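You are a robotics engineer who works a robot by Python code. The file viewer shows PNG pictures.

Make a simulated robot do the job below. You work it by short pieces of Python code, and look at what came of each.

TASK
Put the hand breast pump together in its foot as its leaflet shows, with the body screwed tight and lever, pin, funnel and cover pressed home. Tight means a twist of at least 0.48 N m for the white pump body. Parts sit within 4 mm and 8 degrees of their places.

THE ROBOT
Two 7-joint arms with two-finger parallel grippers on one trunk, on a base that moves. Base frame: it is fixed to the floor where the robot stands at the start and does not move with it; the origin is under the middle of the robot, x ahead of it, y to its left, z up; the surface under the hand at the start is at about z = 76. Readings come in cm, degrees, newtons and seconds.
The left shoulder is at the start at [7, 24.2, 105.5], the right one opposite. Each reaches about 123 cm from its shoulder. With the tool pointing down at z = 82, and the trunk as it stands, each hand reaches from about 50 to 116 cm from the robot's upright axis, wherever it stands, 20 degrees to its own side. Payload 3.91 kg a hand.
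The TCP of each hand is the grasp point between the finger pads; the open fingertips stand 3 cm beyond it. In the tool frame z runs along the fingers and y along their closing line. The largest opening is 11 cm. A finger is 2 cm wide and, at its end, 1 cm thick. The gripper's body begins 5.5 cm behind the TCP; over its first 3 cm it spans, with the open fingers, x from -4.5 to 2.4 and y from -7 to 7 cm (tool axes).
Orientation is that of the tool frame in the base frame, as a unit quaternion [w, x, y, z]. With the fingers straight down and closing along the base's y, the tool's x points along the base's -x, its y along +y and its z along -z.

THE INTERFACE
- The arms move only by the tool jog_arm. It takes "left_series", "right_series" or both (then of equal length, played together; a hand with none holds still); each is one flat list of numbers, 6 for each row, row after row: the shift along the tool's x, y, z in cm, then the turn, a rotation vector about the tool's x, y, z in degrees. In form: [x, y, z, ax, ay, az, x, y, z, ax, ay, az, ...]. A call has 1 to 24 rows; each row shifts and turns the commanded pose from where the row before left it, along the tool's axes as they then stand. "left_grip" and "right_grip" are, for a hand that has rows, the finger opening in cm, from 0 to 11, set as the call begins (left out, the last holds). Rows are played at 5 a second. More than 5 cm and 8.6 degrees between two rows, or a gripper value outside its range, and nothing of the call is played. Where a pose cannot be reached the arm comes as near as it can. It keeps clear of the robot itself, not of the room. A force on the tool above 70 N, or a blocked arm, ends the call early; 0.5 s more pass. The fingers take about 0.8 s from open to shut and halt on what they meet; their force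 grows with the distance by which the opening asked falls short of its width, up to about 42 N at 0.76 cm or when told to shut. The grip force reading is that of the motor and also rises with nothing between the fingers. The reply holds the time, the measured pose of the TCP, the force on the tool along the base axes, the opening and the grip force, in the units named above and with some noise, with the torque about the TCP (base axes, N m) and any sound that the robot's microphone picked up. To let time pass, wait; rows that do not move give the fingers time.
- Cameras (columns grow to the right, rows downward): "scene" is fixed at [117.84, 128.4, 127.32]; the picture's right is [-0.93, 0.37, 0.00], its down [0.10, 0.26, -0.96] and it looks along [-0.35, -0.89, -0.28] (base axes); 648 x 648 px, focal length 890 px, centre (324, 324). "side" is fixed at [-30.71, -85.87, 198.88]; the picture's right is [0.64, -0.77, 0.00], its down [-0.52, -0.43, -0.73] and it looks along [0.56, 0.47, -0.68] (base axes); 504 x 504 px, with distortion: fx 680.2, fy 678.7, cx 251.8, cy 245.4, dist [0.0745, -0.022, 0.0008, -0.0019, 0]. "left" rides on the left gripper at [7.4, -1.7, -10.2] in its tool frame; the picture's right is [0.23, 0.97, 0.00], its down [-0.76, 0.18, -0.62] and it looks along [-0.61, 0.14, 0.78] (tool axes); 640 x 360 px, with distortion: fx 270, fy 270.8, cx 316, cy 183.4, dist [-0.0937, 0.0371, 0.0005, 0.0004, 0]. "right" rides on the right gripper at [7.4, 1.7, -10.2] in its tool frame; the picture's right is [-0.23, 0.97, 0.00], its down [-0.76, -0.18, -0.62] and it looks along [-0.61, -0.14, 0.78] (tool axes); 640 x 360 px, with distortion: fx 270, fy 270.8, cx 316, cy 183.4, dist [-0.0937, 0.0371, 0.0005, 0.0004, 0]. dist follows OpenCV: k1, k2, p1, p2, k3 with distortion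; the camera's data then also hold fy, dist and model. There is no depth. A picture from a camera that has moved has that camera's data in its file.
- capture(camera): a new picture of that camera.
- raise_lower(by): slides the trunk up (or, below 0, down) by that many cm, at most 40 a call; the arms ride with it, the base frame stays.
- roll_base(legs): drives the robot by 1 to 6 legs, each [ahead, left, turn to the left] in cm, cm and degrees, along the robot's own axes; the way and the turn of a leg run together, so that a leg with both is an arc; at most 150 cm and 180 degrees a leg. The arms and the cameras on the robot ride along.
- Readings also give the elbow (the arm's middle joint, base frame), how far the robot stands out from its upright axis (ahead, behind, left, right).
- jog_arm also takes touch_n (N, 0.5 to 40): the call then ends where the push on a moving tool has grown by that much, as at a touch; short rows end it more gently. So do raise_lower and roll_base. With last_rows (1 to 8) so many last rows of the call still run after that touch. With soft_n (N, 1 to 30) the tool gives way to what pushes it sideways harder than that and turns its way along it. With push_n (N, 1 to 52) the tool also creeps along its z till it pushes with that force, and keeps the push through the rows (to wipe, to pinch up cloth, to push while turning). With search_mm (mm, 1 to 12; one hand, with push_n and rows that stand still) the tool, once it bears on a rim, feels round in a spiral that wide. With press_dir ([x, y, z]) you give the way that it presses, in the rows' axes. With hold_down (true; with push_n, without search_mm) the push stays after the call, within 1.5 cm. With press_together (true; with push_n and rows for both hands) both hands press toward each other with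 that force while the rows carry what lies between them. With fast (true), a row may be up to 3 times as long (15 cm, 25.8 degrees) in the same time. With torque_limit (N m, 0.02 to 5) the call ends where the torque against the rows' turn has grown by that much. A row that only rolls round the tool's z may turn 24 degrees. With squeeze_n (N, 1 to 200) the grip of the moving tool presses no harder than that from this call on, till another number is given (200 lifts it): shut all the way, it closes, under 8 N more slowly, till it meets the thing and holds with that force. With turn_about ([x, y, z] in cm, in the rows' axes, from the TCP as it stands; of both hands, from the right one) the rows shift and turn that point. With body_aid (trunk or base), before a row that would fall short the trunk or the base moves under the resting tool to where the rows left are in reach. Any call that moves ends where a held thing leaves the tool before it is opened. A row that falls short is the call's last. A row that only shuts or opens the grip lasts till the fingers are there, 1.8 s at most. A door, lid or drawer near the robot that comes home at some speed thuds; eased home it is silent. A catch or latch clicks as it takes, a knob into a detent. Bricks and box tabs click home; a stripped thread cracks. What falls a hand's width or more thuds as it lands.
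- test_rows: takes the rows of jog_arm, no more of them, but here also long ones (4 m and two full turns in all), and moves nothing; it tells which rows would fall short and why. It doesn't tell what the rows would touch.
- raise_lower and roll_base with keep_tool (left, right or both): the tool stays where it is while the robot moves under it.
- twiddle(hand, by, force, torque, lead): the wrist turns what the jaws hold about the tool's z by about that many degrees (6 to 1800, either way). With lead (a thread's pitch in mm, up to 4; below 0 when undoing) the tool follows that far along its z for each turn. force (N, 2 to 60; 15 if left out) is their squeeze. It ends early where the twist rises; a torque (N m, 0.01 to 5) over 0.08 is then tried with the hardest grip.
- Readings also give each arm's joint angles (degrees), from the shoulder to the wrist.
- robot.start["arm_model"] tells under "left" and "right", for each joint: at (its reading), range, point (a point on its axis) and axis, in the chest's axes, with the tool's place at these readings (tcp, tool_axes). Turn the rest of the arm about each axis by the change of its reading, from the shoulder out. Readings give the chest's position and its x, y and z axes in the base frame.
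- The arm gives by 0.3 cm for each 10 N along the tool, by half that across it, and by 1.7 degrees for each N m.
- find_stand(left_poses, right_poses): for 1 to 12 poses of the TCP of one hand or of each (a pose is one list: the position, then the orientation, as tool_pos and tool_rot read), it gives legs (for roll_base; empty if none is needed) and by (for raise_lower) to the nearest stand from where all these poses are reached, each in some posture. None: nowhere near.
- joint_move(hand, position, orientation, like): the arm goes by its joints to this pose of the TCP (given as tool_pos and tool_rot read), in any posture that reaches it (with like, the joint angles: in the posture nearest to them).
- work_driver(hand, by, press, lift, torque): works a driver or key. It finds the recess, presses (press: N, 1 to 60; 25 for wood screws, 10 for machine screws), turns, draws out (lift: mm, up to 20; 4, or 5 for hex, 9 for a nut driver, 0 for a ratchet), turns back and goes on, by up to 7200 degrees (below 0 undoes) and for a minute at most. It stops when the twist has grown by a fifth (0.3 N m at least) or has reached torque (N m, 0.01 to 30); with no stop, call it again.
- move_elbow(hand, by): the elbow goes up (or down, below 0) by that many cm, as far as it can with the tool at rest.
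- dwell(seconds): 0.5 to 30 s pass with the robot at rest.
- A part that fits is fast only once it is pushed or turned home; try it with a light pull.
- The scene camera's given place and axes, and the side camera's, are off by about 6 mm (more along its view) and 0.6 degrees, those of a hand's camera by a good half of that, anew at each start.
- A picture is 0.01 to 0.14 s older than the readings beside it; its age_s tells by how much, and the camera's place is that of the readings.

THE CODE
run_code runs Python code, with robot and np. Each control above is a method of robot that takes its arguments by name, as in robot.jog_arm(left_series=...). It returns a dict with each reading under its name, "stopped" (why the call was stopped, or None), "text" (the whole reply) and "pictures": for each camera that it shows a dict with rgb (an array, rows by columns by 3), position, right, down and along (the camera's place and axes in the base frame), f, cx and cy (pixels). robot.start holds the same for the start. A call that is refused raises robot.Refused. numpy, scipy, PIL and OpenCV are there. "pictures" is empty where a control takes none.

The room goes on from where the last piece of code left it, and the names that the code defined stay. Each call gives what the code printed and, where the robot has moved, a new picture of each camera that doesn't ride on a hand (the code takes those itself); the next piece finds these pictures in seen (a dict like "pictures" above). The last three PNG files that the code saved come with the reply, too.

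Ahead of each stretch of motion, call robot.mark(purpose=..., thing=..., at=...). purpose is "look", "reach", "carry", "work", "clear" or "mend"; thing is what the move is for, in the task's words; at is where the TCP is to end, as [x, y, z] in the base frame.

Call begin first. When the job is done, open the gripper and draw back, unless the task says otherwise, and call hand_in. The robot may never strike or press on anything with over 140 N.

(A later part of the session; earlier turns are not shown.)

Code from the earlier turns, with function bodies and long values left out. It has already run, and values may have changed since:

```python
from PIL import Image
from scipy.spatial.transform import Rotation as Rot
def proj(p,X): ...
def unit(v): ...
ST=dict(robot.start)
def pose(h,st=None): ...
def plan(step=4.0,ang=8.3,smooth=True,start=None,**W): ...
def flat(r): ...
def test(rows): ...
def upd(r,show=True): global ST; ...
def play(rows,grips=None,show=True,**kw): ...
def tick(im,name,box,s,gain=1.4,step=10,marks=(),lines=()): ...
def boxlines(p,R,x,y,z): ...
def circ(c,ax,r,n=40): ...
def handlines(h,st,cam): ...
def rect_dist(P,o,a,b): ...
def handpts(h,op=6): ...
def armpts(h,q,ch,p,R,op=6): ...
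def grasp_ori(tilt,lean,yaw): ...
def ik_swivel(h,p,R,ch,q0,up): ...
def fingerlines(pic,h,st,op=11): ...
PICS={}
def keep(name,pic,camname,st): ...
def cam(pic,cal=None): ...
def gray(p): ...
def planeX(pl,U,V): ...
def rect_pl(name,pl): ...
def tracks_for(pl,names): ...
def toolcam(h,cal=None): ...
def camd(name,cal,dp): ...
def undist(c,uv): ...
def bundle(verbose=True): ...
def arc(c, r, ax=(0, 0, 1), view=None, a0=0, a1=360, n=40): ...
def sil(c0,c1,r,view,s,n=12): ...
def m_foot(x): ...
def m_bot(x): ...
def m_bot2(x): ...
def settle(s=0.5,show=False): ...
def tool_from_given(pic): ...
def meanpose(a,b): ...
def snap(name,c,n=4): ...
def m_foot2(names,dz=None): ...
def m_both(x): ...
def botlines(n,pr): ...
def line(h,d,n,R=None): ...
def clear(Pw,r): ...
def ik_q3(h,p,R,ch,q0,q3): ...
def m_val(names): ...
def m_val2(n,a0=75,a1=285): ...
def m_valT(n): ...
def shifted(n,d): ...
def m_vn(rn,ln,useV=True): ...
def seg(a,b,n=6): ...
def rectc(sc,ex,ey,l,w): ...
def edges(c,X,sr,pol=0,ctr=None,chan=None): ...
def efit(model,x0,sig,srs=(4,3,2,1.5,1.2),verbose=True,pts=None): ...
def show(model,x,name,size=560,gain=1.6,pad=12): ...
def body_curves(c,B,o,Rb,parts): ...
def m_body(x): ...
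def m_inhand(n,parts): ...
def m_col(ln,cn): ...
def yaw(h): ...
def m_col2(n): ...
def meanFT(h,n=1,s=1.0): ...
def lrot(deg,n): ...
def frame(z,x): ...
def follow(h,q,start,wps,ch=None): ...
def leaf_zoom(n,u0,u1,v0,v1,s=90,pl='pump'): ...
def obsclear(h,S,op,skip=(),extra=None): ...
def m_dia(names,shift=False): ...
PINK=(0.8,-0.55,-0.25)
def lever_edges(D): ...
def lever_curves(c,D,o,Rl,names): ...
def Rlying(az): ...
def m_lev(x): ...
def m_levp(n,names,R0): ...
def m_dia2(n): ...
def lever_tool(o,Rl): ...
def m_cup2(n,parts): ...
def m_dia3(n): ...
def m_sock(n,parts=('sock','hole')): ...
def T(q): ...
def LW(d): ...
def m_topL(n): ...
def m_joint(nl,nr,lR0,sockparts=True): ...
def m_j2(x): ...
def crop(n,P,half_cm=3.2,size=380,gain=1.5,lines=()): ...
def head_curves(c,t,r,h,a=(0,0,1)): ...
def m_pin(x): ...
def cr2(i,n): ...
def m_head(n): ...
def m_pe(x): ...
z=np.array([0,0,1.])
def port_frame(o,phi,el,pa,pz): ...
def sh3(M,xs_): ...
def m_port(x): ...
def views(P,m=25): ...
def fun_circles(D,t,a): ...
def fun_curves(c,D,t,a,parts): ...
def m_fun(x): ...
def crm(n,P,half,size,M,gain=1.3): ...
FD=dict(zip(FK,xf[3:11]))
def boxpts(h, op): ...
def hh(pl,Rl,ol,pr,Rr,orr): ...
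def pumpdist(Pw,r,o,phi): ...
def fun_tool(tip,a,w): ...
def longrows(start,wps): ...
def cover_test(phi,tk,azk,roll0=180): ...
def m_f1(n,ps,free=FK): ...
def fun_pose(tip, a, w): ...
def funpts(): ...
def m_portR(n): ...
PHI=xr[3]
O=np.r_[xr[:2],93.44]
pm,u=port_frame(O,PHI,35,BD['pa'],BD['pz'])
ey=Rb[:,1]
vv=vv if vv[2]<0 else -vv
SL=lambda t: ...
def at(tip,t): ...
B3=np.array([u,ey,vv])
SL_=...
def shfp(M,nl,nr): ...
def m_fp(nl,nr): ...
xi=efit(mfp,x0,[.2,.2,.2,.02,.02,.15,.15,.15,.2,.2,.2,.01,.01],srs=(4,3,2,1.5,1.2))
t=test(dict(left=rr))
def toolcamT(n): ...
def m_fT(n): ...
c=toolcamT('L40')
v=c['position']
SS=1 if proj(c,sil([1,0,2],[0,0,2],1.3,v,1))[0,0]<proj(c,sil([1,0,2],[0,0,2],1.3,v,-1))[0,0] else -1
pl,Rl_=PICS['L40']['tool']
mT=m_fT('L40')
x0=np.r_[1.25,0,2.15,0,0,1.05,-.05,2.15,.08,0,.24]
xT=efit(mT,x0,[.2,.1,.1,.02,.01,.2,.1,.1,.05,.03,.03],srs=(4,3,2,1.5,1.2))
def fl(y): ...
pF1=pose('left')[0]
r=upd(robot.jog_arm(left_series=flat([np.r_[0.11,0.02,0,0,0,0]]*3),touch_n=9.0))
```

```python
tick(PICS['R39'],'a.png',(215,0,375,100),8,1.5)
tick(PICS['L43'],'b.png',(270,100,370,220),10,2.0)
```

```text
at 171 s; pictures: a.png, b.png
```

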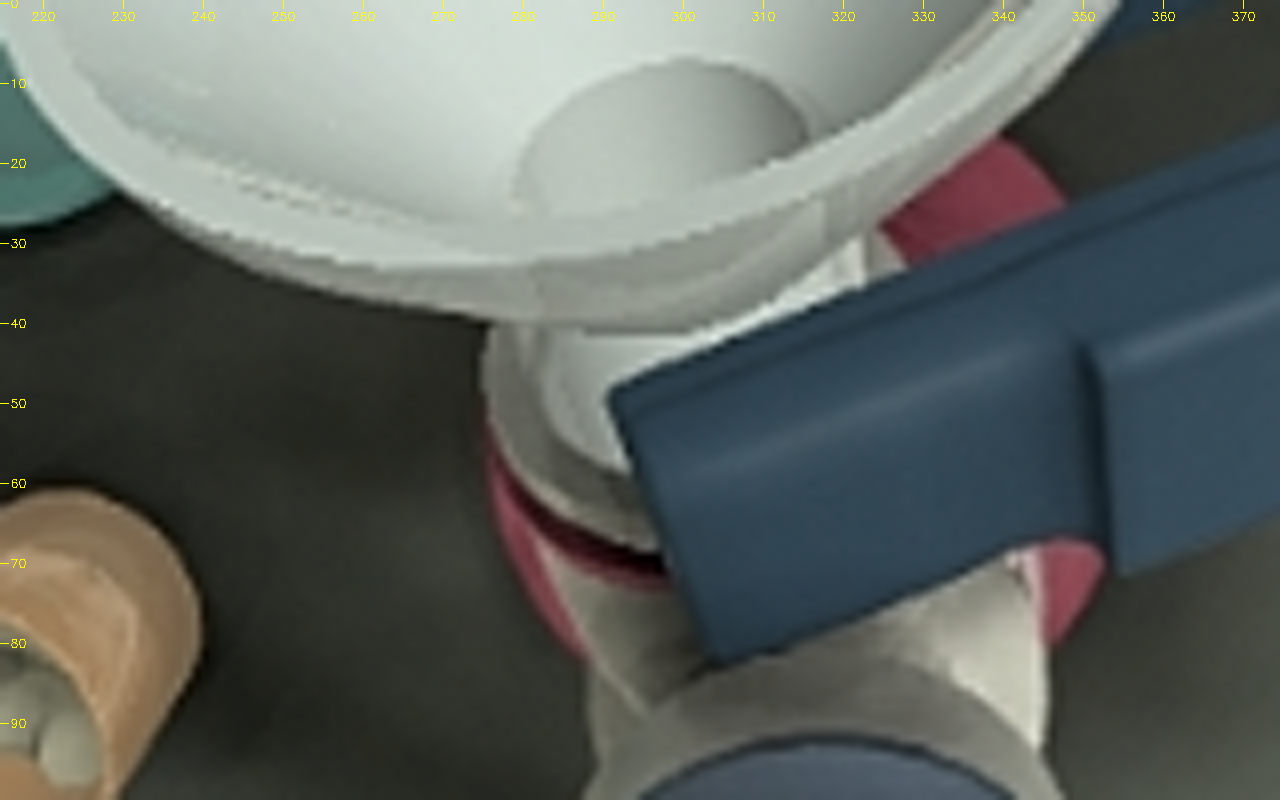

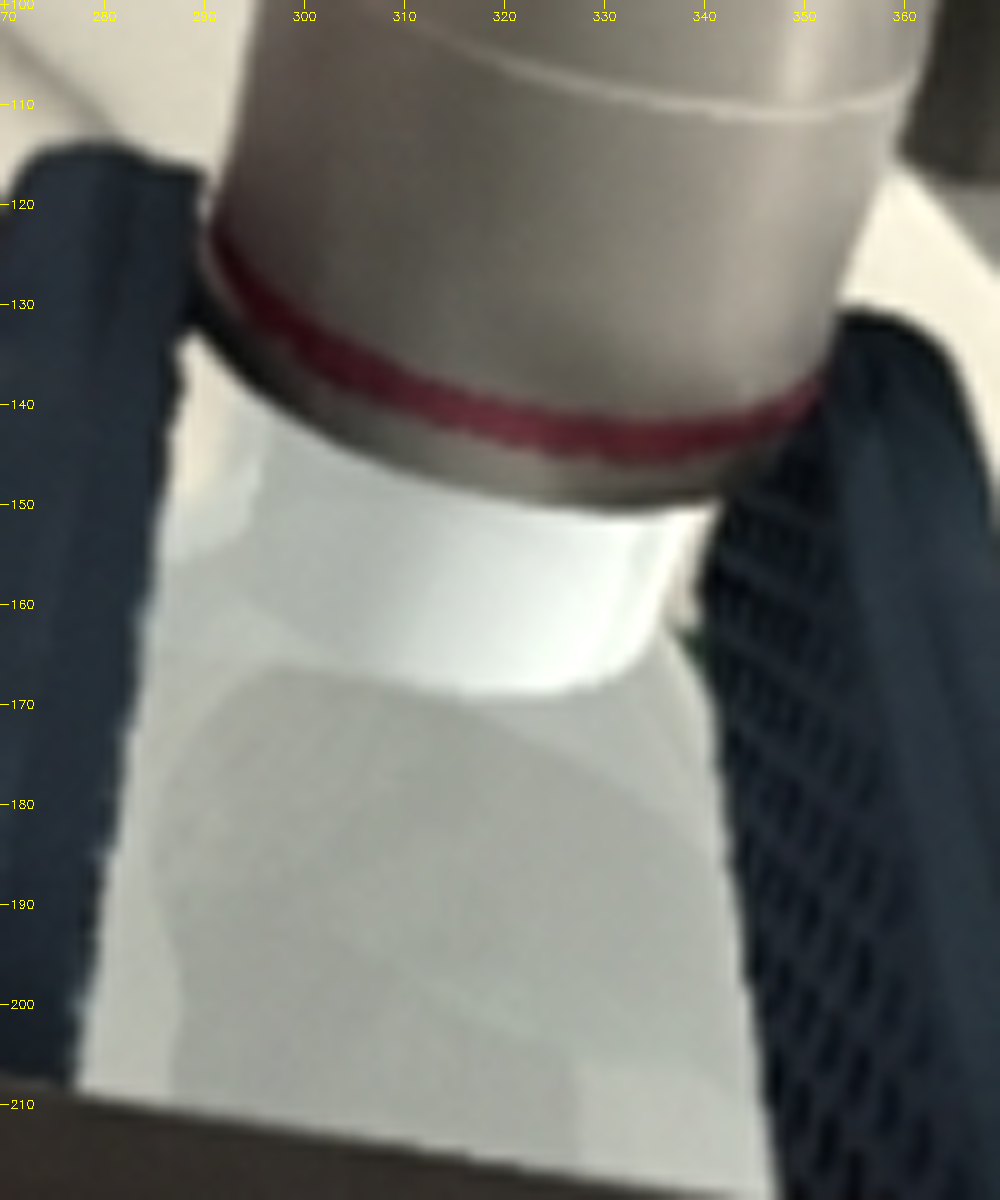

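```python
def m_seat(nl,nr,tr=.25):
    def m(x):
        rg=pm+x[:3]@B3; a=unit(-u+x[3]*ey+x[4]*vv); cl=shifted(nl,x[5:8]); cr=shifted(nr,x[8:11]); vl=cl['position']; vr=cr['position']
        u2=unit(u+x[11]*ey+x[12]*vv); f=O+[0,0,.21]; rb=rg-a*tr; nk=rg-a*(FD['hn']-FD['hr']); mo=rg-a*(5.94-FD['hr'])
        out=[(cl,arc(pm-.22*u2,1.66,u2,vl,-60,65,24),-1,pm-2*u,PINK),(cl,sil(pm-.5*u2,pm-1.7*u2,1.635,vl,SL_,8),-1,pm-u),(cl,sil(pm-.5*u2,pm-1.5*u2,1.635,vl,-SL_,8),-1,pm-u)]
        out+=[(cl,arc(rb,FD['rr'],a,vl,-55,45,20),-1,rb+a),(cl,arc(nk,FD['rn'],a,vl,0,60,12),1,nk+a)]
        out+=[(cr,arc(pm-.22*u2,1.66,u2,vr,-45,-15,8),1,pm,PINK),(cr,arc(f,1.55,z,vr,-60,60,16),-1,f),(cr,arc(f,2.19,z,vr,95,110,5),1,f),(cr,arc(f,2.19,z,vr,-110,-95,5),1,f)]
        out+=[(cr,arc(rg,FD['rr'],a,vr,-75,-25,10) ,1,rg+a*-.0),(cr,arc(mo,3.58,a,vr,-55,-35,8),1,mo),(cr,arc(mo,3.58,a,vr,-25,5,8),1,mo),(cr,arc(mo,3.58,a,vr,25,35,5),1,mo)]
        return out
    return m
def shs(M,nl,nr,f1,f2=None):
    a=tick(PICS[nl],None,(270,90,370,190),6,1.8,lines=[proj(m[0],m[1]) for m in M if m[0]['cam']=='left'])
    b=tick(PICS[nr],None,(205,0,365,120),5,1.5,lines=[proj(m[0],m[1]) for m in M if m[0]['cam']=='right'])
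    Image.fromarray(np.hstack([a,b])).save(f1)
def init(nl,nr):
    # camera shifts that put the pump where the right hand's pin hold says
    pr=PICS[nr]['tool'][0]; dr=PICS['R34']['tool'][0]-pr+xi[8:11]; return dr
ms1=m_seat('L43','R39'); x1=np.r_[.1,0,0,0,-.06,-.2,-.2,.05,init('L43','R39'),0,0]
shs(ms1(x1),'L43','R39','a.png')
ms0=m_seat('L39','R36'); x0=np.r_[.2,0,0,0,0,-.1,-.1,.05,init('L39','R36'),0,0]
shs(ms0(x0),'L39','R36','b.png')
```

```text
at 171 s; pictures: a.png, b.png
```

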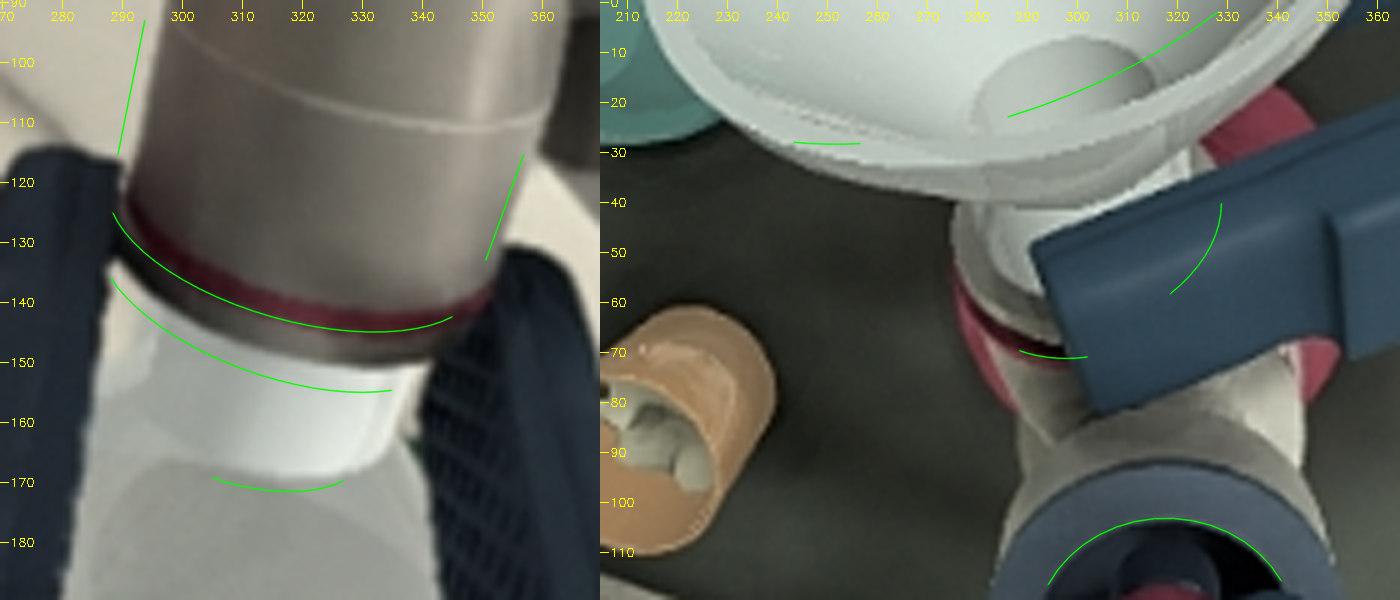

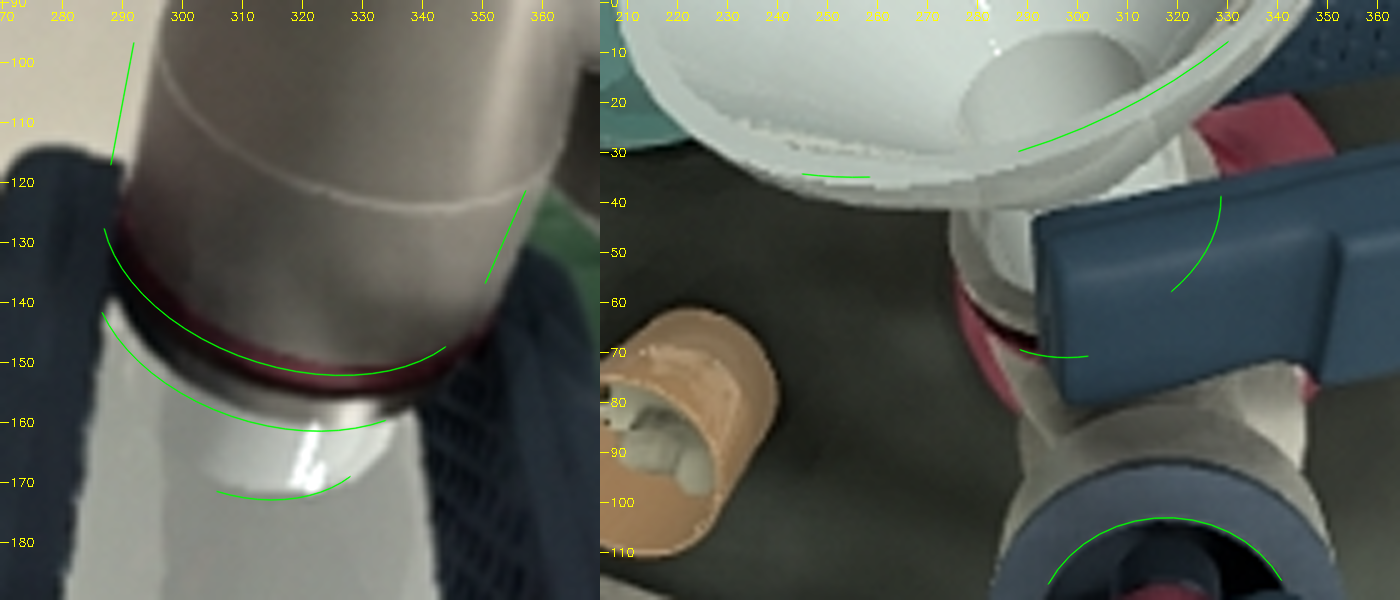

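```python
def m_seat(nl,nr,tr=.25):
    def m(x):
        rg=pm+x[:3]@B3; a=unit(-u+x[3]*ey+x[4]*vv); cl=shifted(nl,x[5:8]); cr=shifted(nr,x[8:11]); vl=cl['position']; vr=cr['position']
        u2=unit(u+x[11]*ey+x[12]*vv); f=O+[0,0,.21]; rb=rg-a*tr; nk=rg-a*(FD['hn']-FD['hr']); mo=rg-a*(x[13]-FD['hr'])
        out=[(cl,arc(pm-.25*u2,1.66,u2,vl,-60,65,24),-1,pm-2*u,PINK),(cl,sil(pm-.5*u2,pm-1.7*u2,1.635,vl,SL_,8),-1,pm-u),(cl,sil(pm-.5*u2,pm-1.5*u2,1.635,vl,-SL_,8),-1,pm-u)]
        out+=[(cl,arc(rb,FD['rr'],a,vl,-45,55,20),-1,rb+a),(cl,arc(nk,FD['rn'],a,vl,0,60,12),1,nk+a)]
        out+=[(cr,arc(pm-.25*u2,1.66,u2,vr,-55,-25,8),1,pm,PINK),(cr,arc(f,1.55,z,vr,-60,60,16),-1,f),(cr,arc(f,2.19,z,vr,95,110,5),1,f),(cr,arc(f,2.19,z,vr,-110,-95,5),1,f)]
        out+=[(cr,arc(rg,FD['rr'],a,vr,30,75,10) ,1,rg),(cr,arc(rb,FD['rr'],a,vr,90,105,5) ,1,rb),(cr,arc(mo,3.58,a,vr,-28,72,40),1,mo)]
        return out
    return m
sg=[.2,.1,.1,.08,.08,.2,.2,.2,.2,.2,.2,.01,.01,.05]
ms0=m_seat('L39','R36'); x0=np.r_[.15,0,0,0,0,-.15,-.1,0.0,init('L39','R36'),0,0,5.9]
y0=efit(ms0,x0,sg,srs=(5,4,3,2,1.5,1.2)); shs(ms0(y0),'L39','R36','b.png')
ms1=m_seat('L43','R39'); x1=np.r_[.05,0,0,0.04,-.04,-.3,-.2,.05,init('L43','R39'),0,0,y0[13]]
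y1=efit(ms1,x1,sg,srs=(5,4,3,2,1.5,1.2)); shs(ms1(y1),'L43','R39','a.png')
print(np.round(y0[:5],3),np.round(y1[:5],3))
```

```text
fit [0.17, -0.05, 0.05, 0.01, -0.0, -0.19, 0.08, -0.2, -0.33, -0.06, -0.23, 0.0, -0.0, 5.9] med px 0.1
fit [0.11, -0.06, 0.06, 0.07, -0.02, -0.41, -0.04, -0.09, -0.59, -0.16, -0.02, 0.0, -0.01, 5.92] med px 0.14
[ 0.17 -0.05  0.05  0.01 -0.  ] [ 0.1  -0.06  0.06  0.07 -0.02]
at 171 s; pictures: b.png, a.png
```

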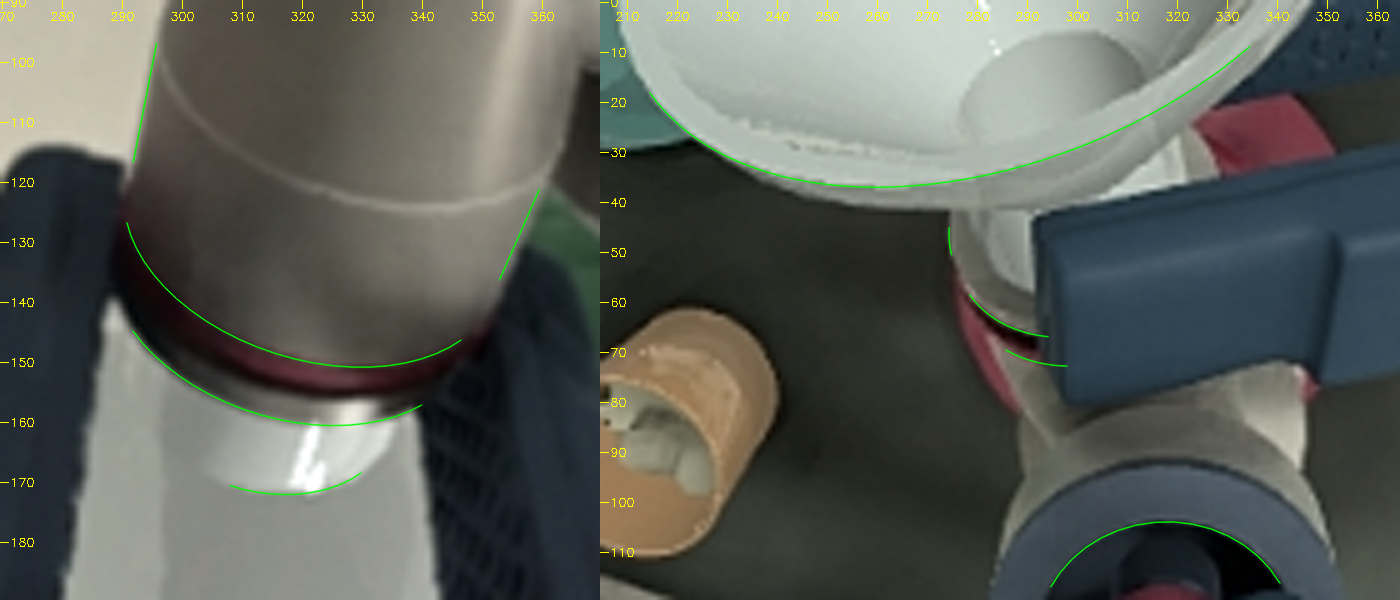

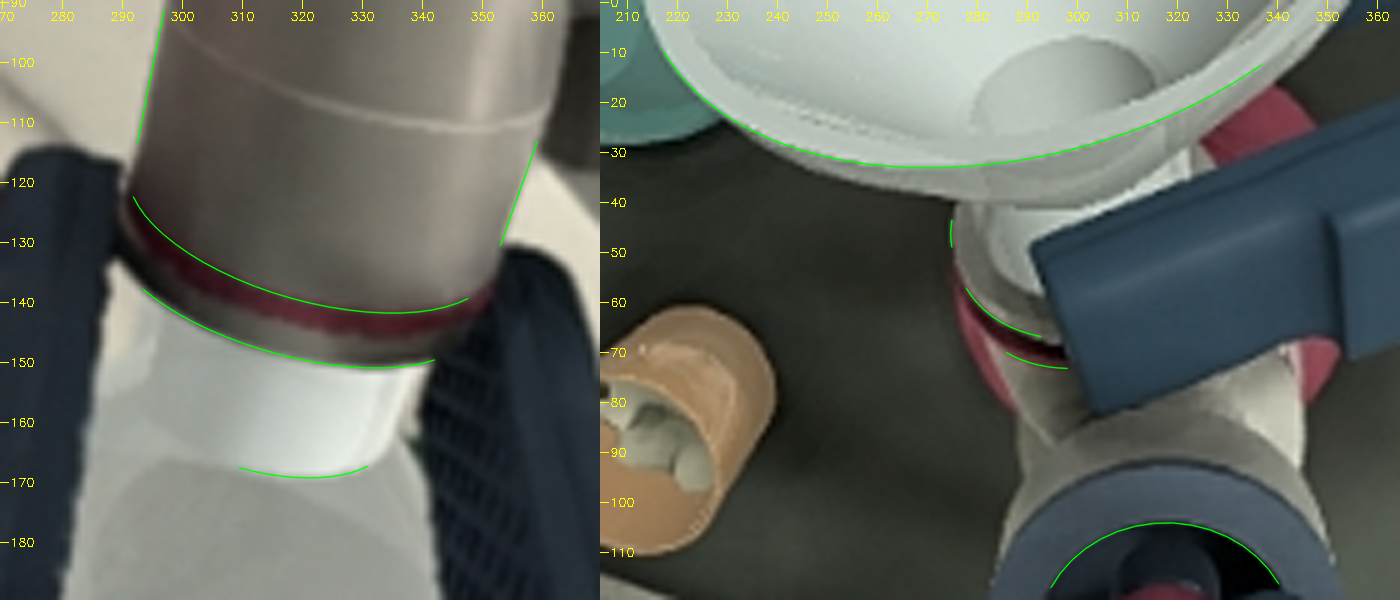

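```python
pl,Rl_=PICS['L43']['tool']; pl=pl+y1[5:8]
rg=pm+y1[:3]@B3; a=unit(-u+y1[3]*ey+y1[4]*vv); rgT=Rl_.T@(rg-pl); aT=Rl_.T@a; pmT=Rl_.T@(pm-pl); uT=Rl_.T@unit(u+y1[11]*ey+y1[12]*vv)
print('ring face',rgT,aT,'port',pmT,-uT)
def fun_sd(Q,rg,a):
    # distance of points to the funnel's solid of revolution (depth from tip, radius)
    d=FD['hr']-(Q-rg)@a; r=np.linalg.norm((Q-rg)-np.outer((Q-rg)@a,a),axis=1)
    dd=np.linspace(0,5.95,120); prof=np.interp(dd,[0,1.55,1.57,1.84,1.86,3.15,5.8,5.95],[1.3,1.3,1.66,1.66,1.3,1.3,3.6,3.6])
    return np.hypot(d[:,None]-dd[None],np.maximum(r[:,None]-prof[None],0)).min(1)
Q0=np.eye(3)
Rq=frame(np.array([0,0,1.])+uT[2]*-uT*1,-uT) if False else frame(np.cross(-uT,np.cross([0,0,1.],-uT)),-uT)
print(np.round(Rot.from_matrix(Rq).as_rotvec(degrees=True),2))
XP=rgT[0]-4.35-1.0-0.75
wps=[(np.array([0,0,-1.5]),Q0),(np.array([-1.5,0,-3.9]),Q0),(np.array([-3.6,0,-4.9]),Q0),(np.array([XP,0,-4.3]),Rq),(np.array([XP-.05,0,-1.5]),Rq),(np.array([XP,pmT[1],2.5]),Rq)]
rows,S=plan(step=1.6,ang=8,start=dict(left=(np.zeros(3),Q0)),left=wps)
A,ra=boxpts('left',3.75); p,R=pose('left')
for a_,b_ in zip(*S['left']):
    Q=a_+A@b_.T; print(np.round(a_,1),round(float((fun_sd(Q,rgT,aT)-ra).min()),2),min(pumpdist(p+Q@R.T,ra,O,PHI).values()),hh(p+R@a_,R@b_,3.75,*pose('right'),1.35)[0])
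rrL=np.vstack([np.zeros(6),rows['left']]); print(test(dict(left=rrL)))
print(obsclear('left',{'left':([p+R@a_ for a_ in S['left'][0]],[R@b_ for b_ in S['left'][1]])},3.75,('funnel','pump')))
```

```text
ring face [ 0.82 -0.01  2.27] [1.   0.01 0.06] port [0.92 0.04 2.34] [ 1.    0.   -0.01]
[-0.    0.66  0.02]
[-0.  0. -0.] 0.23 0.0 2.3
[-0.2  0.  -1.4] 0.16 0.2 2.5
[-0.8  0.  -2.8] 0.21 1.5 3.0
[-1.7  0.  -3.9] 0.16 2.9 3.9
[-3.   0.  -4.5] 0.42 4.2 5.1
[-4.5  0.  -4.5] 0.36 5.2 6.0
[-5.3  0.  -3.3] 0.79 5.3 6.2
[-5.3  0.  -1.9] 0.75 4.9 5.9
[-5.3  0.  -0.4] 0.65 4.7 5.8
[-5.3  0.   1. ] 0.54 4.7 5.6
[-5.3  0.   2.5] 0.5 4.7 5.2
11 rows: every row is in reach
{}
at 171 s; pictures: scene, side
```

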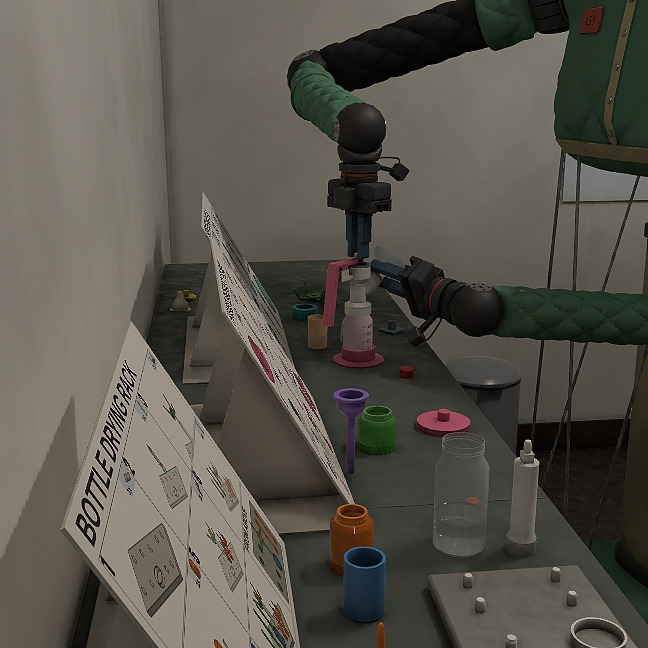

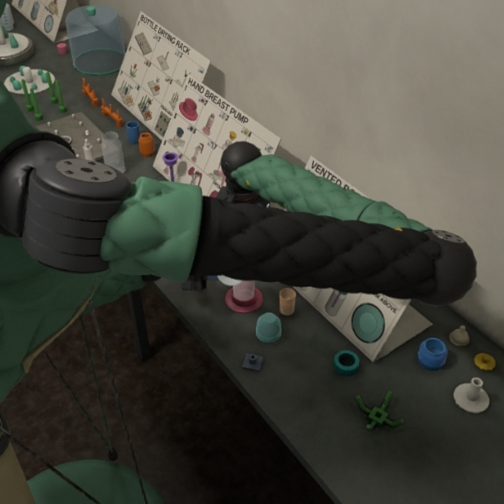

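```python
XP=-5.35
wps=[(np.array([0,0,-2.2]),Q0),(np.array([-1.1,0,-4.4]),Q0),(np.array([-3.4,0,-5.6]),Q0),(np.array([XP-.1,0,-4.9]),Rq),(np.array([XP-.1,0,-1.5]),Rq),(np.array([XP,pmT[1],2.5]),Rq)]
rows,S=plan(step=1.9,ang=8,start=dict(left=(np.zeros(3),Q0)),left=wps)
cl_=[round(float((fun_sd(a_+A@b_.T,rgT,aT)-ra).min()),2) for a_,b_ in zip(*S['left'])]; print(cl_)
rrL=np.vstack([np.zeros(6),rows['left']]); t=test(dict(left=rrL)); assert 'every row' in t and min(cl_[1:])>.3
p,R=pose('left')
robot.mark(purpose='reach',thing='funnel (its mouth, to press it home)',at=[float(v) for v in p+R@wps[-1][0]])
r=play(dict(left=rrL),grips=dict(left=3.75))
snap('L44','left'); snap('R40','right')
tick(PICS['L44'],'a.png',(200,0,460,240),4,1.4)
tick(PICS['R40'],'b.png',(200,0,400,160),6,1.5)
```

```text
[0.23, 0.3, 0.67, 0.64, 1.1, 0.88, 0.94, 0.81, 0.66, 0.57]
Traceback (most recent call last):
  File "code129", line 5, in <module>
    rrL=np.vstack([np.zeros(6),rows['left']]); t=test(dict(left=rrL)); assert 'every row' in t and min(cl_[1:])>.3
                                                                              ^^^^^^^^^^^^^^^^^^^^^^^^^^^^^^^^^^^^
AssertionError
at 171 s; pictures: scene, side
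```

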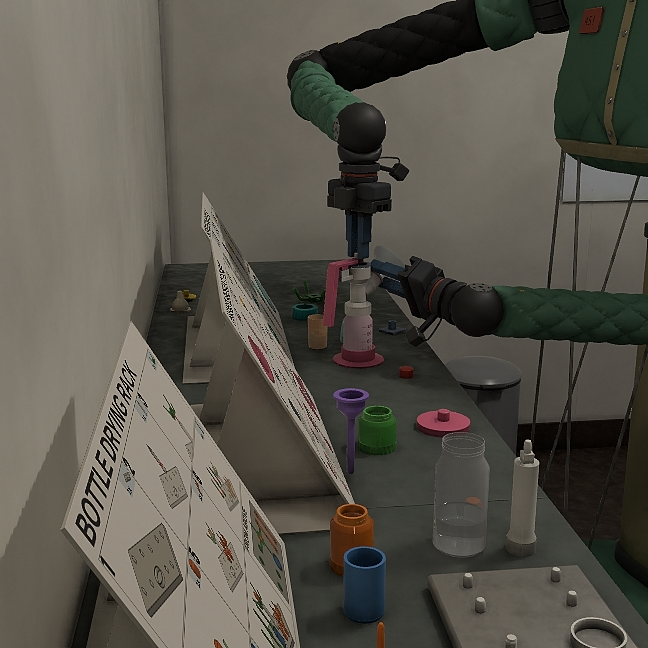

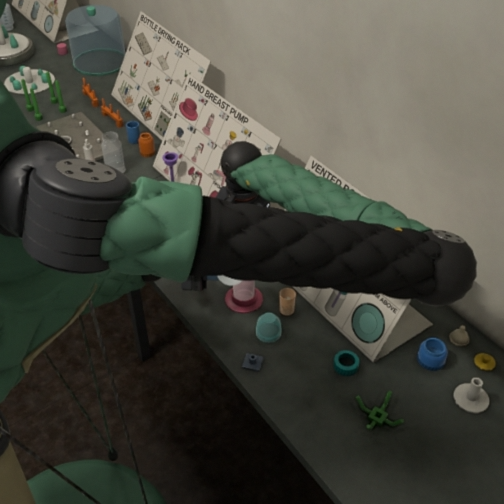

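```python
assert 'every row' in t
p,R=pose('left')
robot.mark(purpose='reach',thing='funnel (its mouth, to press it home)',at=[float(v) for v in p+R@wps[-1][0]])
r=play(dict(left=rrL),grips=dict(left=3.75))
snap('L44','left'); snap('R40','right')
tick(PICS['L44'],'a.png',(200,0,460,240),4,1.4)
tick(PICS['R40'],'b.png',(200,0,400,160),6,1.5)
```

```text
t 174.0 stopped: None
  left [46.97, -15.74, 94.35] [0.754, 0.556, 0.346, -0.05] F [-0.7, 0.5, 0.4] T [-0.02, 0.01, 0.02] open 3.77 0.1 q [-18.8, 0.3, -27.6, 115.1, -95.3, 36.5, 37.9]
  right [55.42, -12.11, 97.96] [0.002, -0.187, 0.982, 0.001] F [0.4, -0.4, -0.3] T [0.01, 0.02, 0.02] open 1.35 29.8 q [67.7, 45.5, -94.4, 125.2, -115.1, 82.8, -119.6]
   left joints allow a turn about the tool's z of: [210.0, -20.0]
at 174 s; pictures: scene, side, a.png, b.png
```

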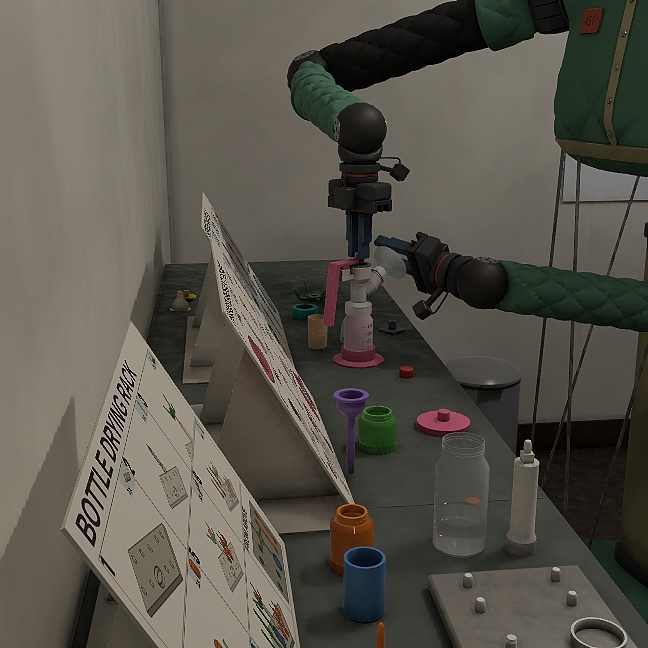

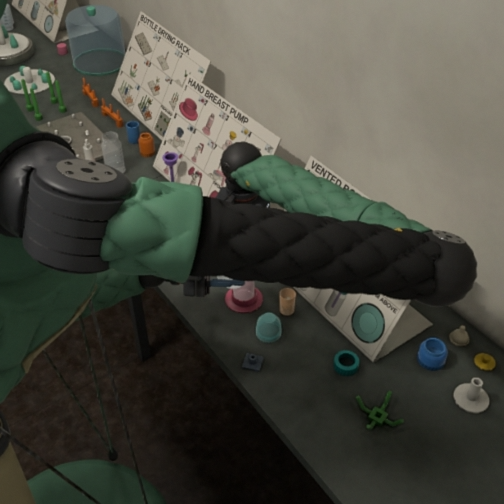

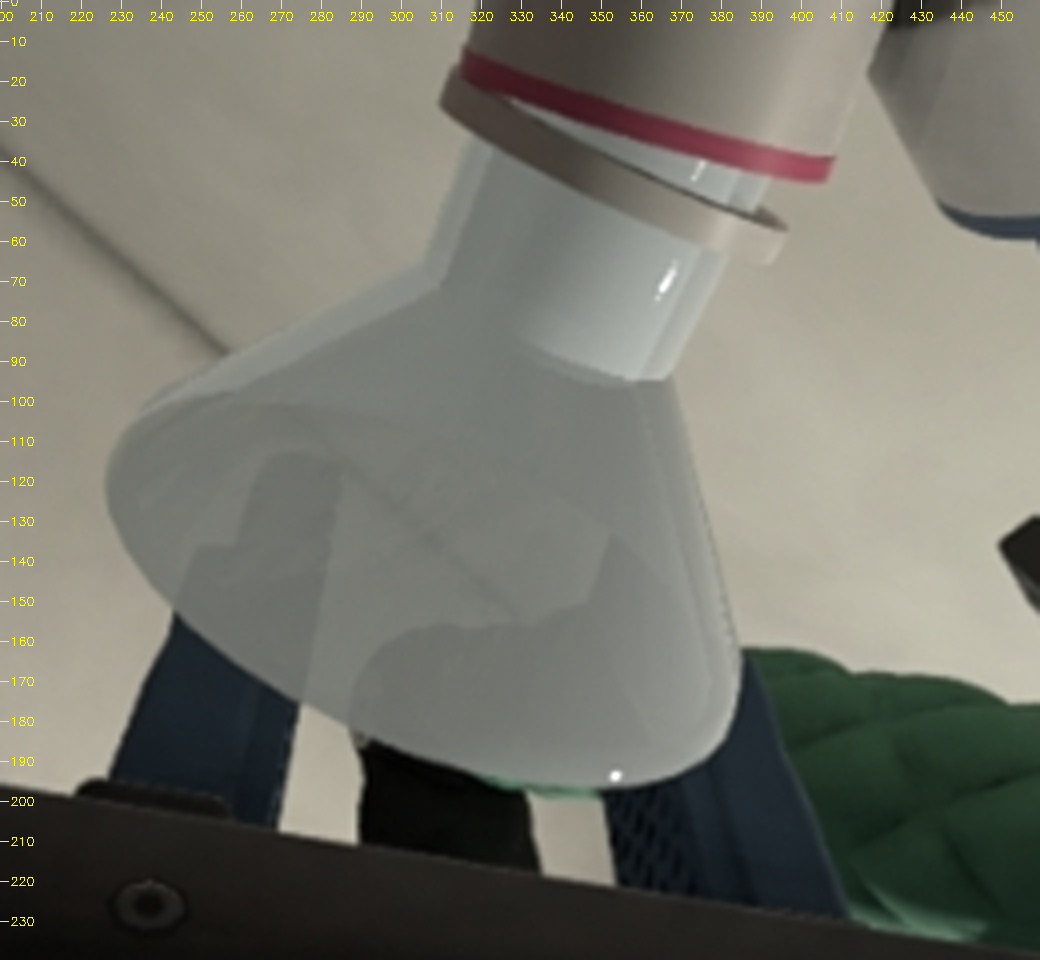

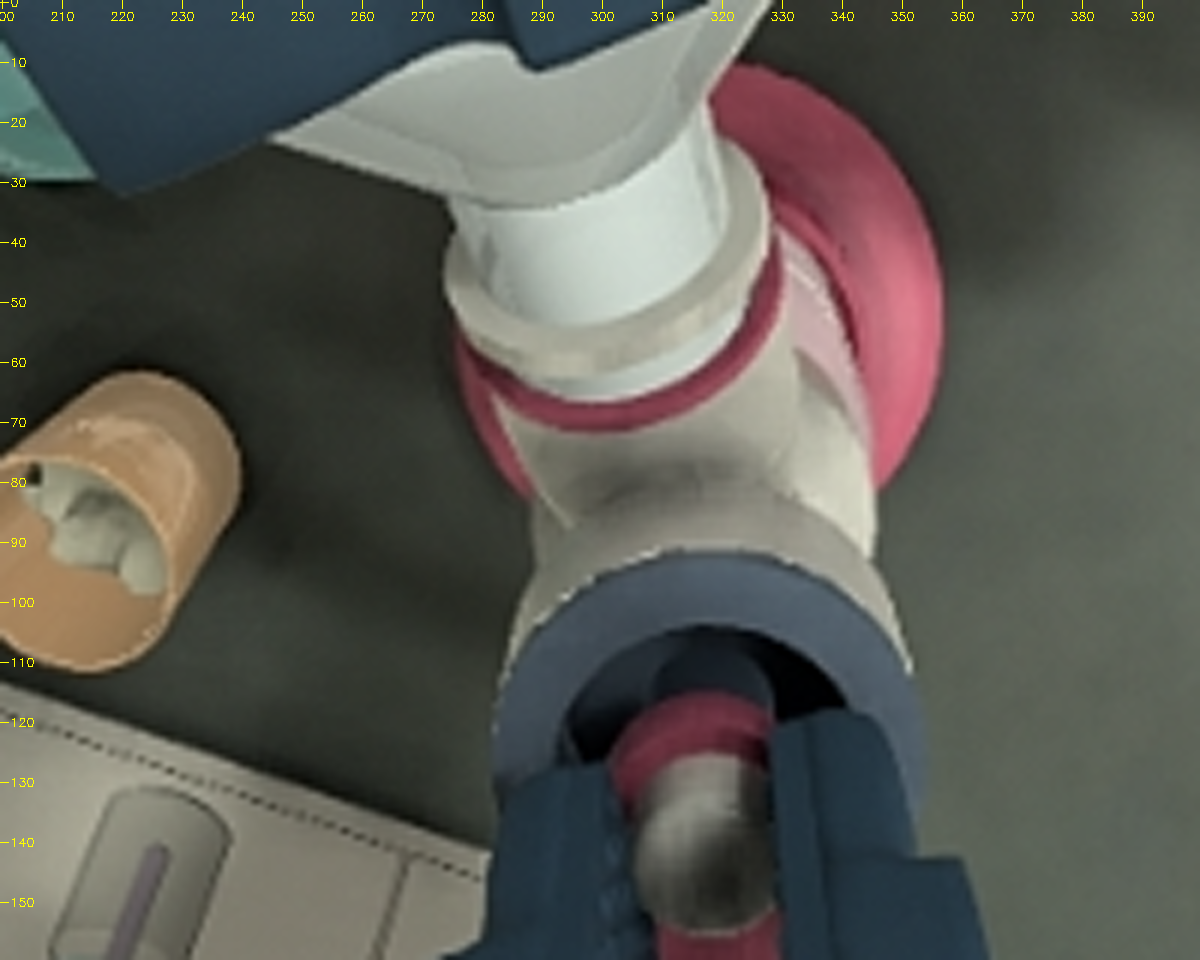

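```python
def m_fT2(n):
    c=toolcamT(n); v=c['position']
    def m(x):
        q=x[:3]; up=unit([1,x[3],x[4]]); rg=x[5:8]; a=unit([1,x[8],x[9]]); rb=rg-a*.25; nk=rg-a*(FD['hn']-FD['hr']); mo=rg-a*(5.92-FD['hr'])
        out=[(c,arc(q,1.66,up,v,-40,75,20),1,q+up,PINK),(c,arc(q+.25*up,1.66,up,v,-70,70,20),-1,q+2*up,PINK),(c,sil(q+.35*up,q+.9*up,1.635,v,-SS,6),-1,q+up)]
        out+=[(c,arc(rb,FD['rr'],a,v,-75,30,20),-1,rb+a),(c,sil(rb-.25*a,rb-1.1*a,FD['rn'],v,1,6),-1,rb-a),(c,sil(rb-.25*a,rb-1.1*a,FD['rn'],v,-1,6),-1,rb-a)]
        out+=[(c,arc(mo,3.58,a,v,-100,-50,12),0),(c,arc(mo,3.58,a,v,-48,65,24),0)]
        return out
    return m
pl,Rl_=PICS['L44']['tool']; print('port by readings',Rl_.T@(pm-pl),Rl_.T@-u)
mT=m_fT2('L44'); x0=np.r_[6.25,0,-.15,0,0,5.95,0,-.15,.17,0]
xT=efit(mT,x0,[.3,.2,.2,.02,.01,.3,.2,.2,.05,.05],srs=(8,6,4,3,2,1.5,1.2))
tick(PICS['L44'],'a.png',(210,0,430,210),5,1.4,lines=[proj(m[0],m[1]) for m in mT(xT)])
a=unit([1,xT[8],xT[9]]); mo=xT[5:8]-a*(5.92-FD['hr']); rim=arc(mo,3.5,a,n=73)
for lo_,hi_ in ((1.87,3.3),(-3.3,-1.87)):
    k=(rim[:,1]>lo_)&(rim[:,1]<hi_)&(rim[:,2]<3); print('finger',lo_,'nearest rim x',rim[k][rim[k][:,0].argmin()])
print('mouth',mo,'tilt',np.degrees(np.arccos(a@unit([1,xT[3],xT[4]]))))
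```

```text
port by readings [ 6.   -0.06 -0.21] [1.   0.   0.01]
fit [6.12, 0.11, 0.37, 0.01, 0.01, 5.92, -0.01, -0.21, 0.16, 0.02] med px 0.19
finger 1.87 nearest rim x [ 1.08  2.77 -0.01]
finger -3.3 nearest rim x [ 1.8  -2.13  2.89]
mouth [ 1.63 -0.68 -0.29] tilt 8.472330249193162
at 174 s; pictures: a.png
```

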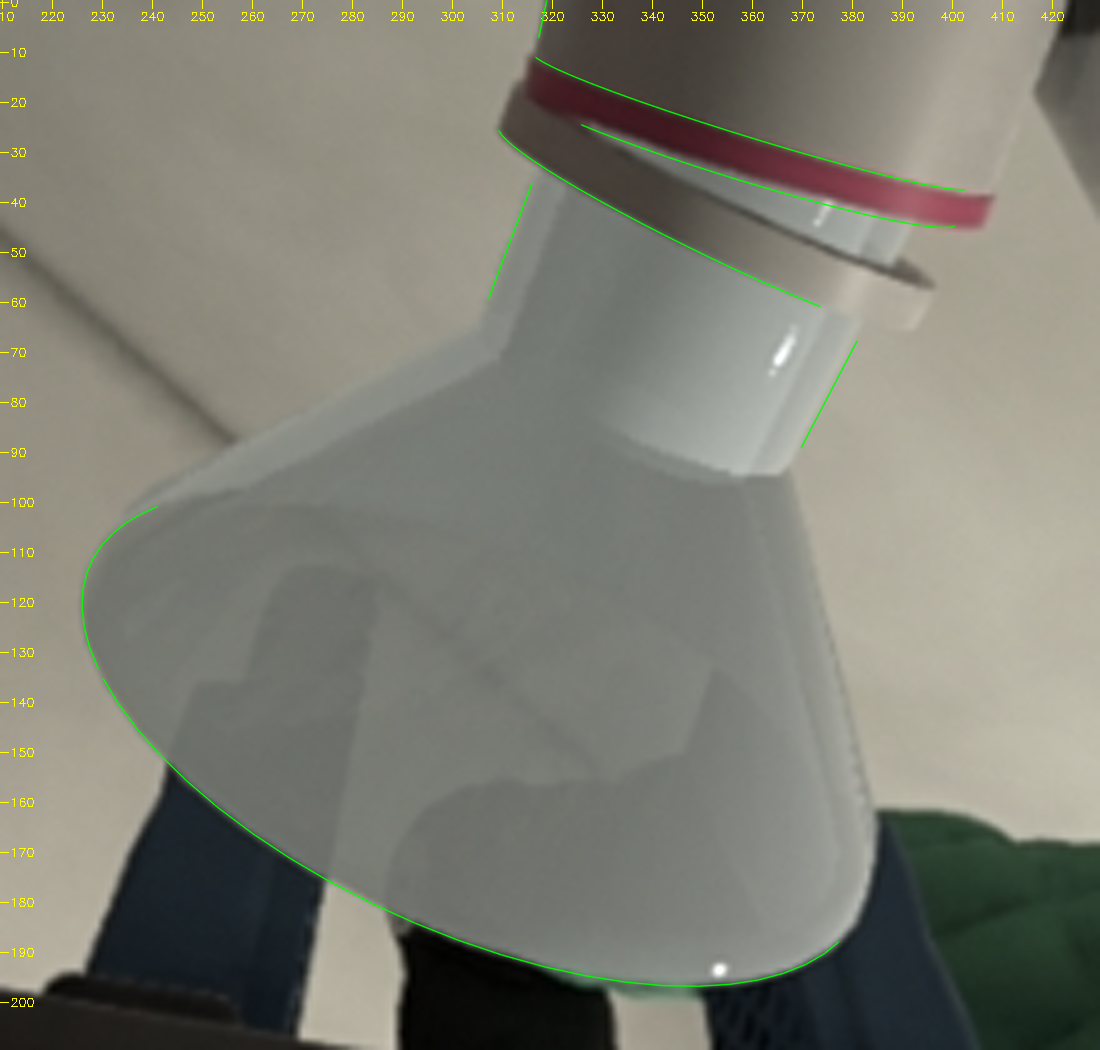

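```python
p,R=pose('left'); pF2=p.copy()
robot.mark(purpose='work',thing='funnel',at=[float(v) for v in p+R@np.array([1.1,.7,0])])
rows=[[.3,.18,0,0,0,0],[.28,.26,0,0,0,0],[.27,.26,0,0,0,0],[.13,0,0,0,0,0],[.12,0,0,0,0,0]]
r=upd(robot.jog_arm(left_series=flat(np.array(rows,float)),touch_n=12.0))
print('moved',R.T@(pose('left')[0]-pF2),'force',R.T@np.array(ST['left_wrist_force']))
snap('L45','left'); snap('R41','right')
tick(PICS['L45'],'a.png',(200,0,460,240),4,1.4)
tick(PICS['R41'],'b.png',(200,0,400,160),6,1.5)
```

```text
t 175.3 stopped: None
  left [48.05, -15.28, 94.59] [0.754, 0.556, 0.346, -0.05] F [-5.8, -2.9, 5.6] T [0.1, 0.05, 0.05] open 3.77 0.0 q [-17.8, 0.5, -27.0, 114.8, -95.1, 36.8, 38.7]
  right [55.42, -12.11, 97.98] [0.004, -0.186, 0.982, 0.001] F [1.5, 1.5, 0.7] T [0.06, -0.06, 0.0] open 1.35 29.7 q [67.7, 45.5, -94.3, 125.1, -115.3, 82.6, -119.6]
   left joints allow a turn about the tool's z of: [210.0, -30.0] | heard: snap
moved [0.82 0.86 0.14] force [-8.51  0.74  0.62]
at 175 s; pictures: scene, side, a.png, b.png
```

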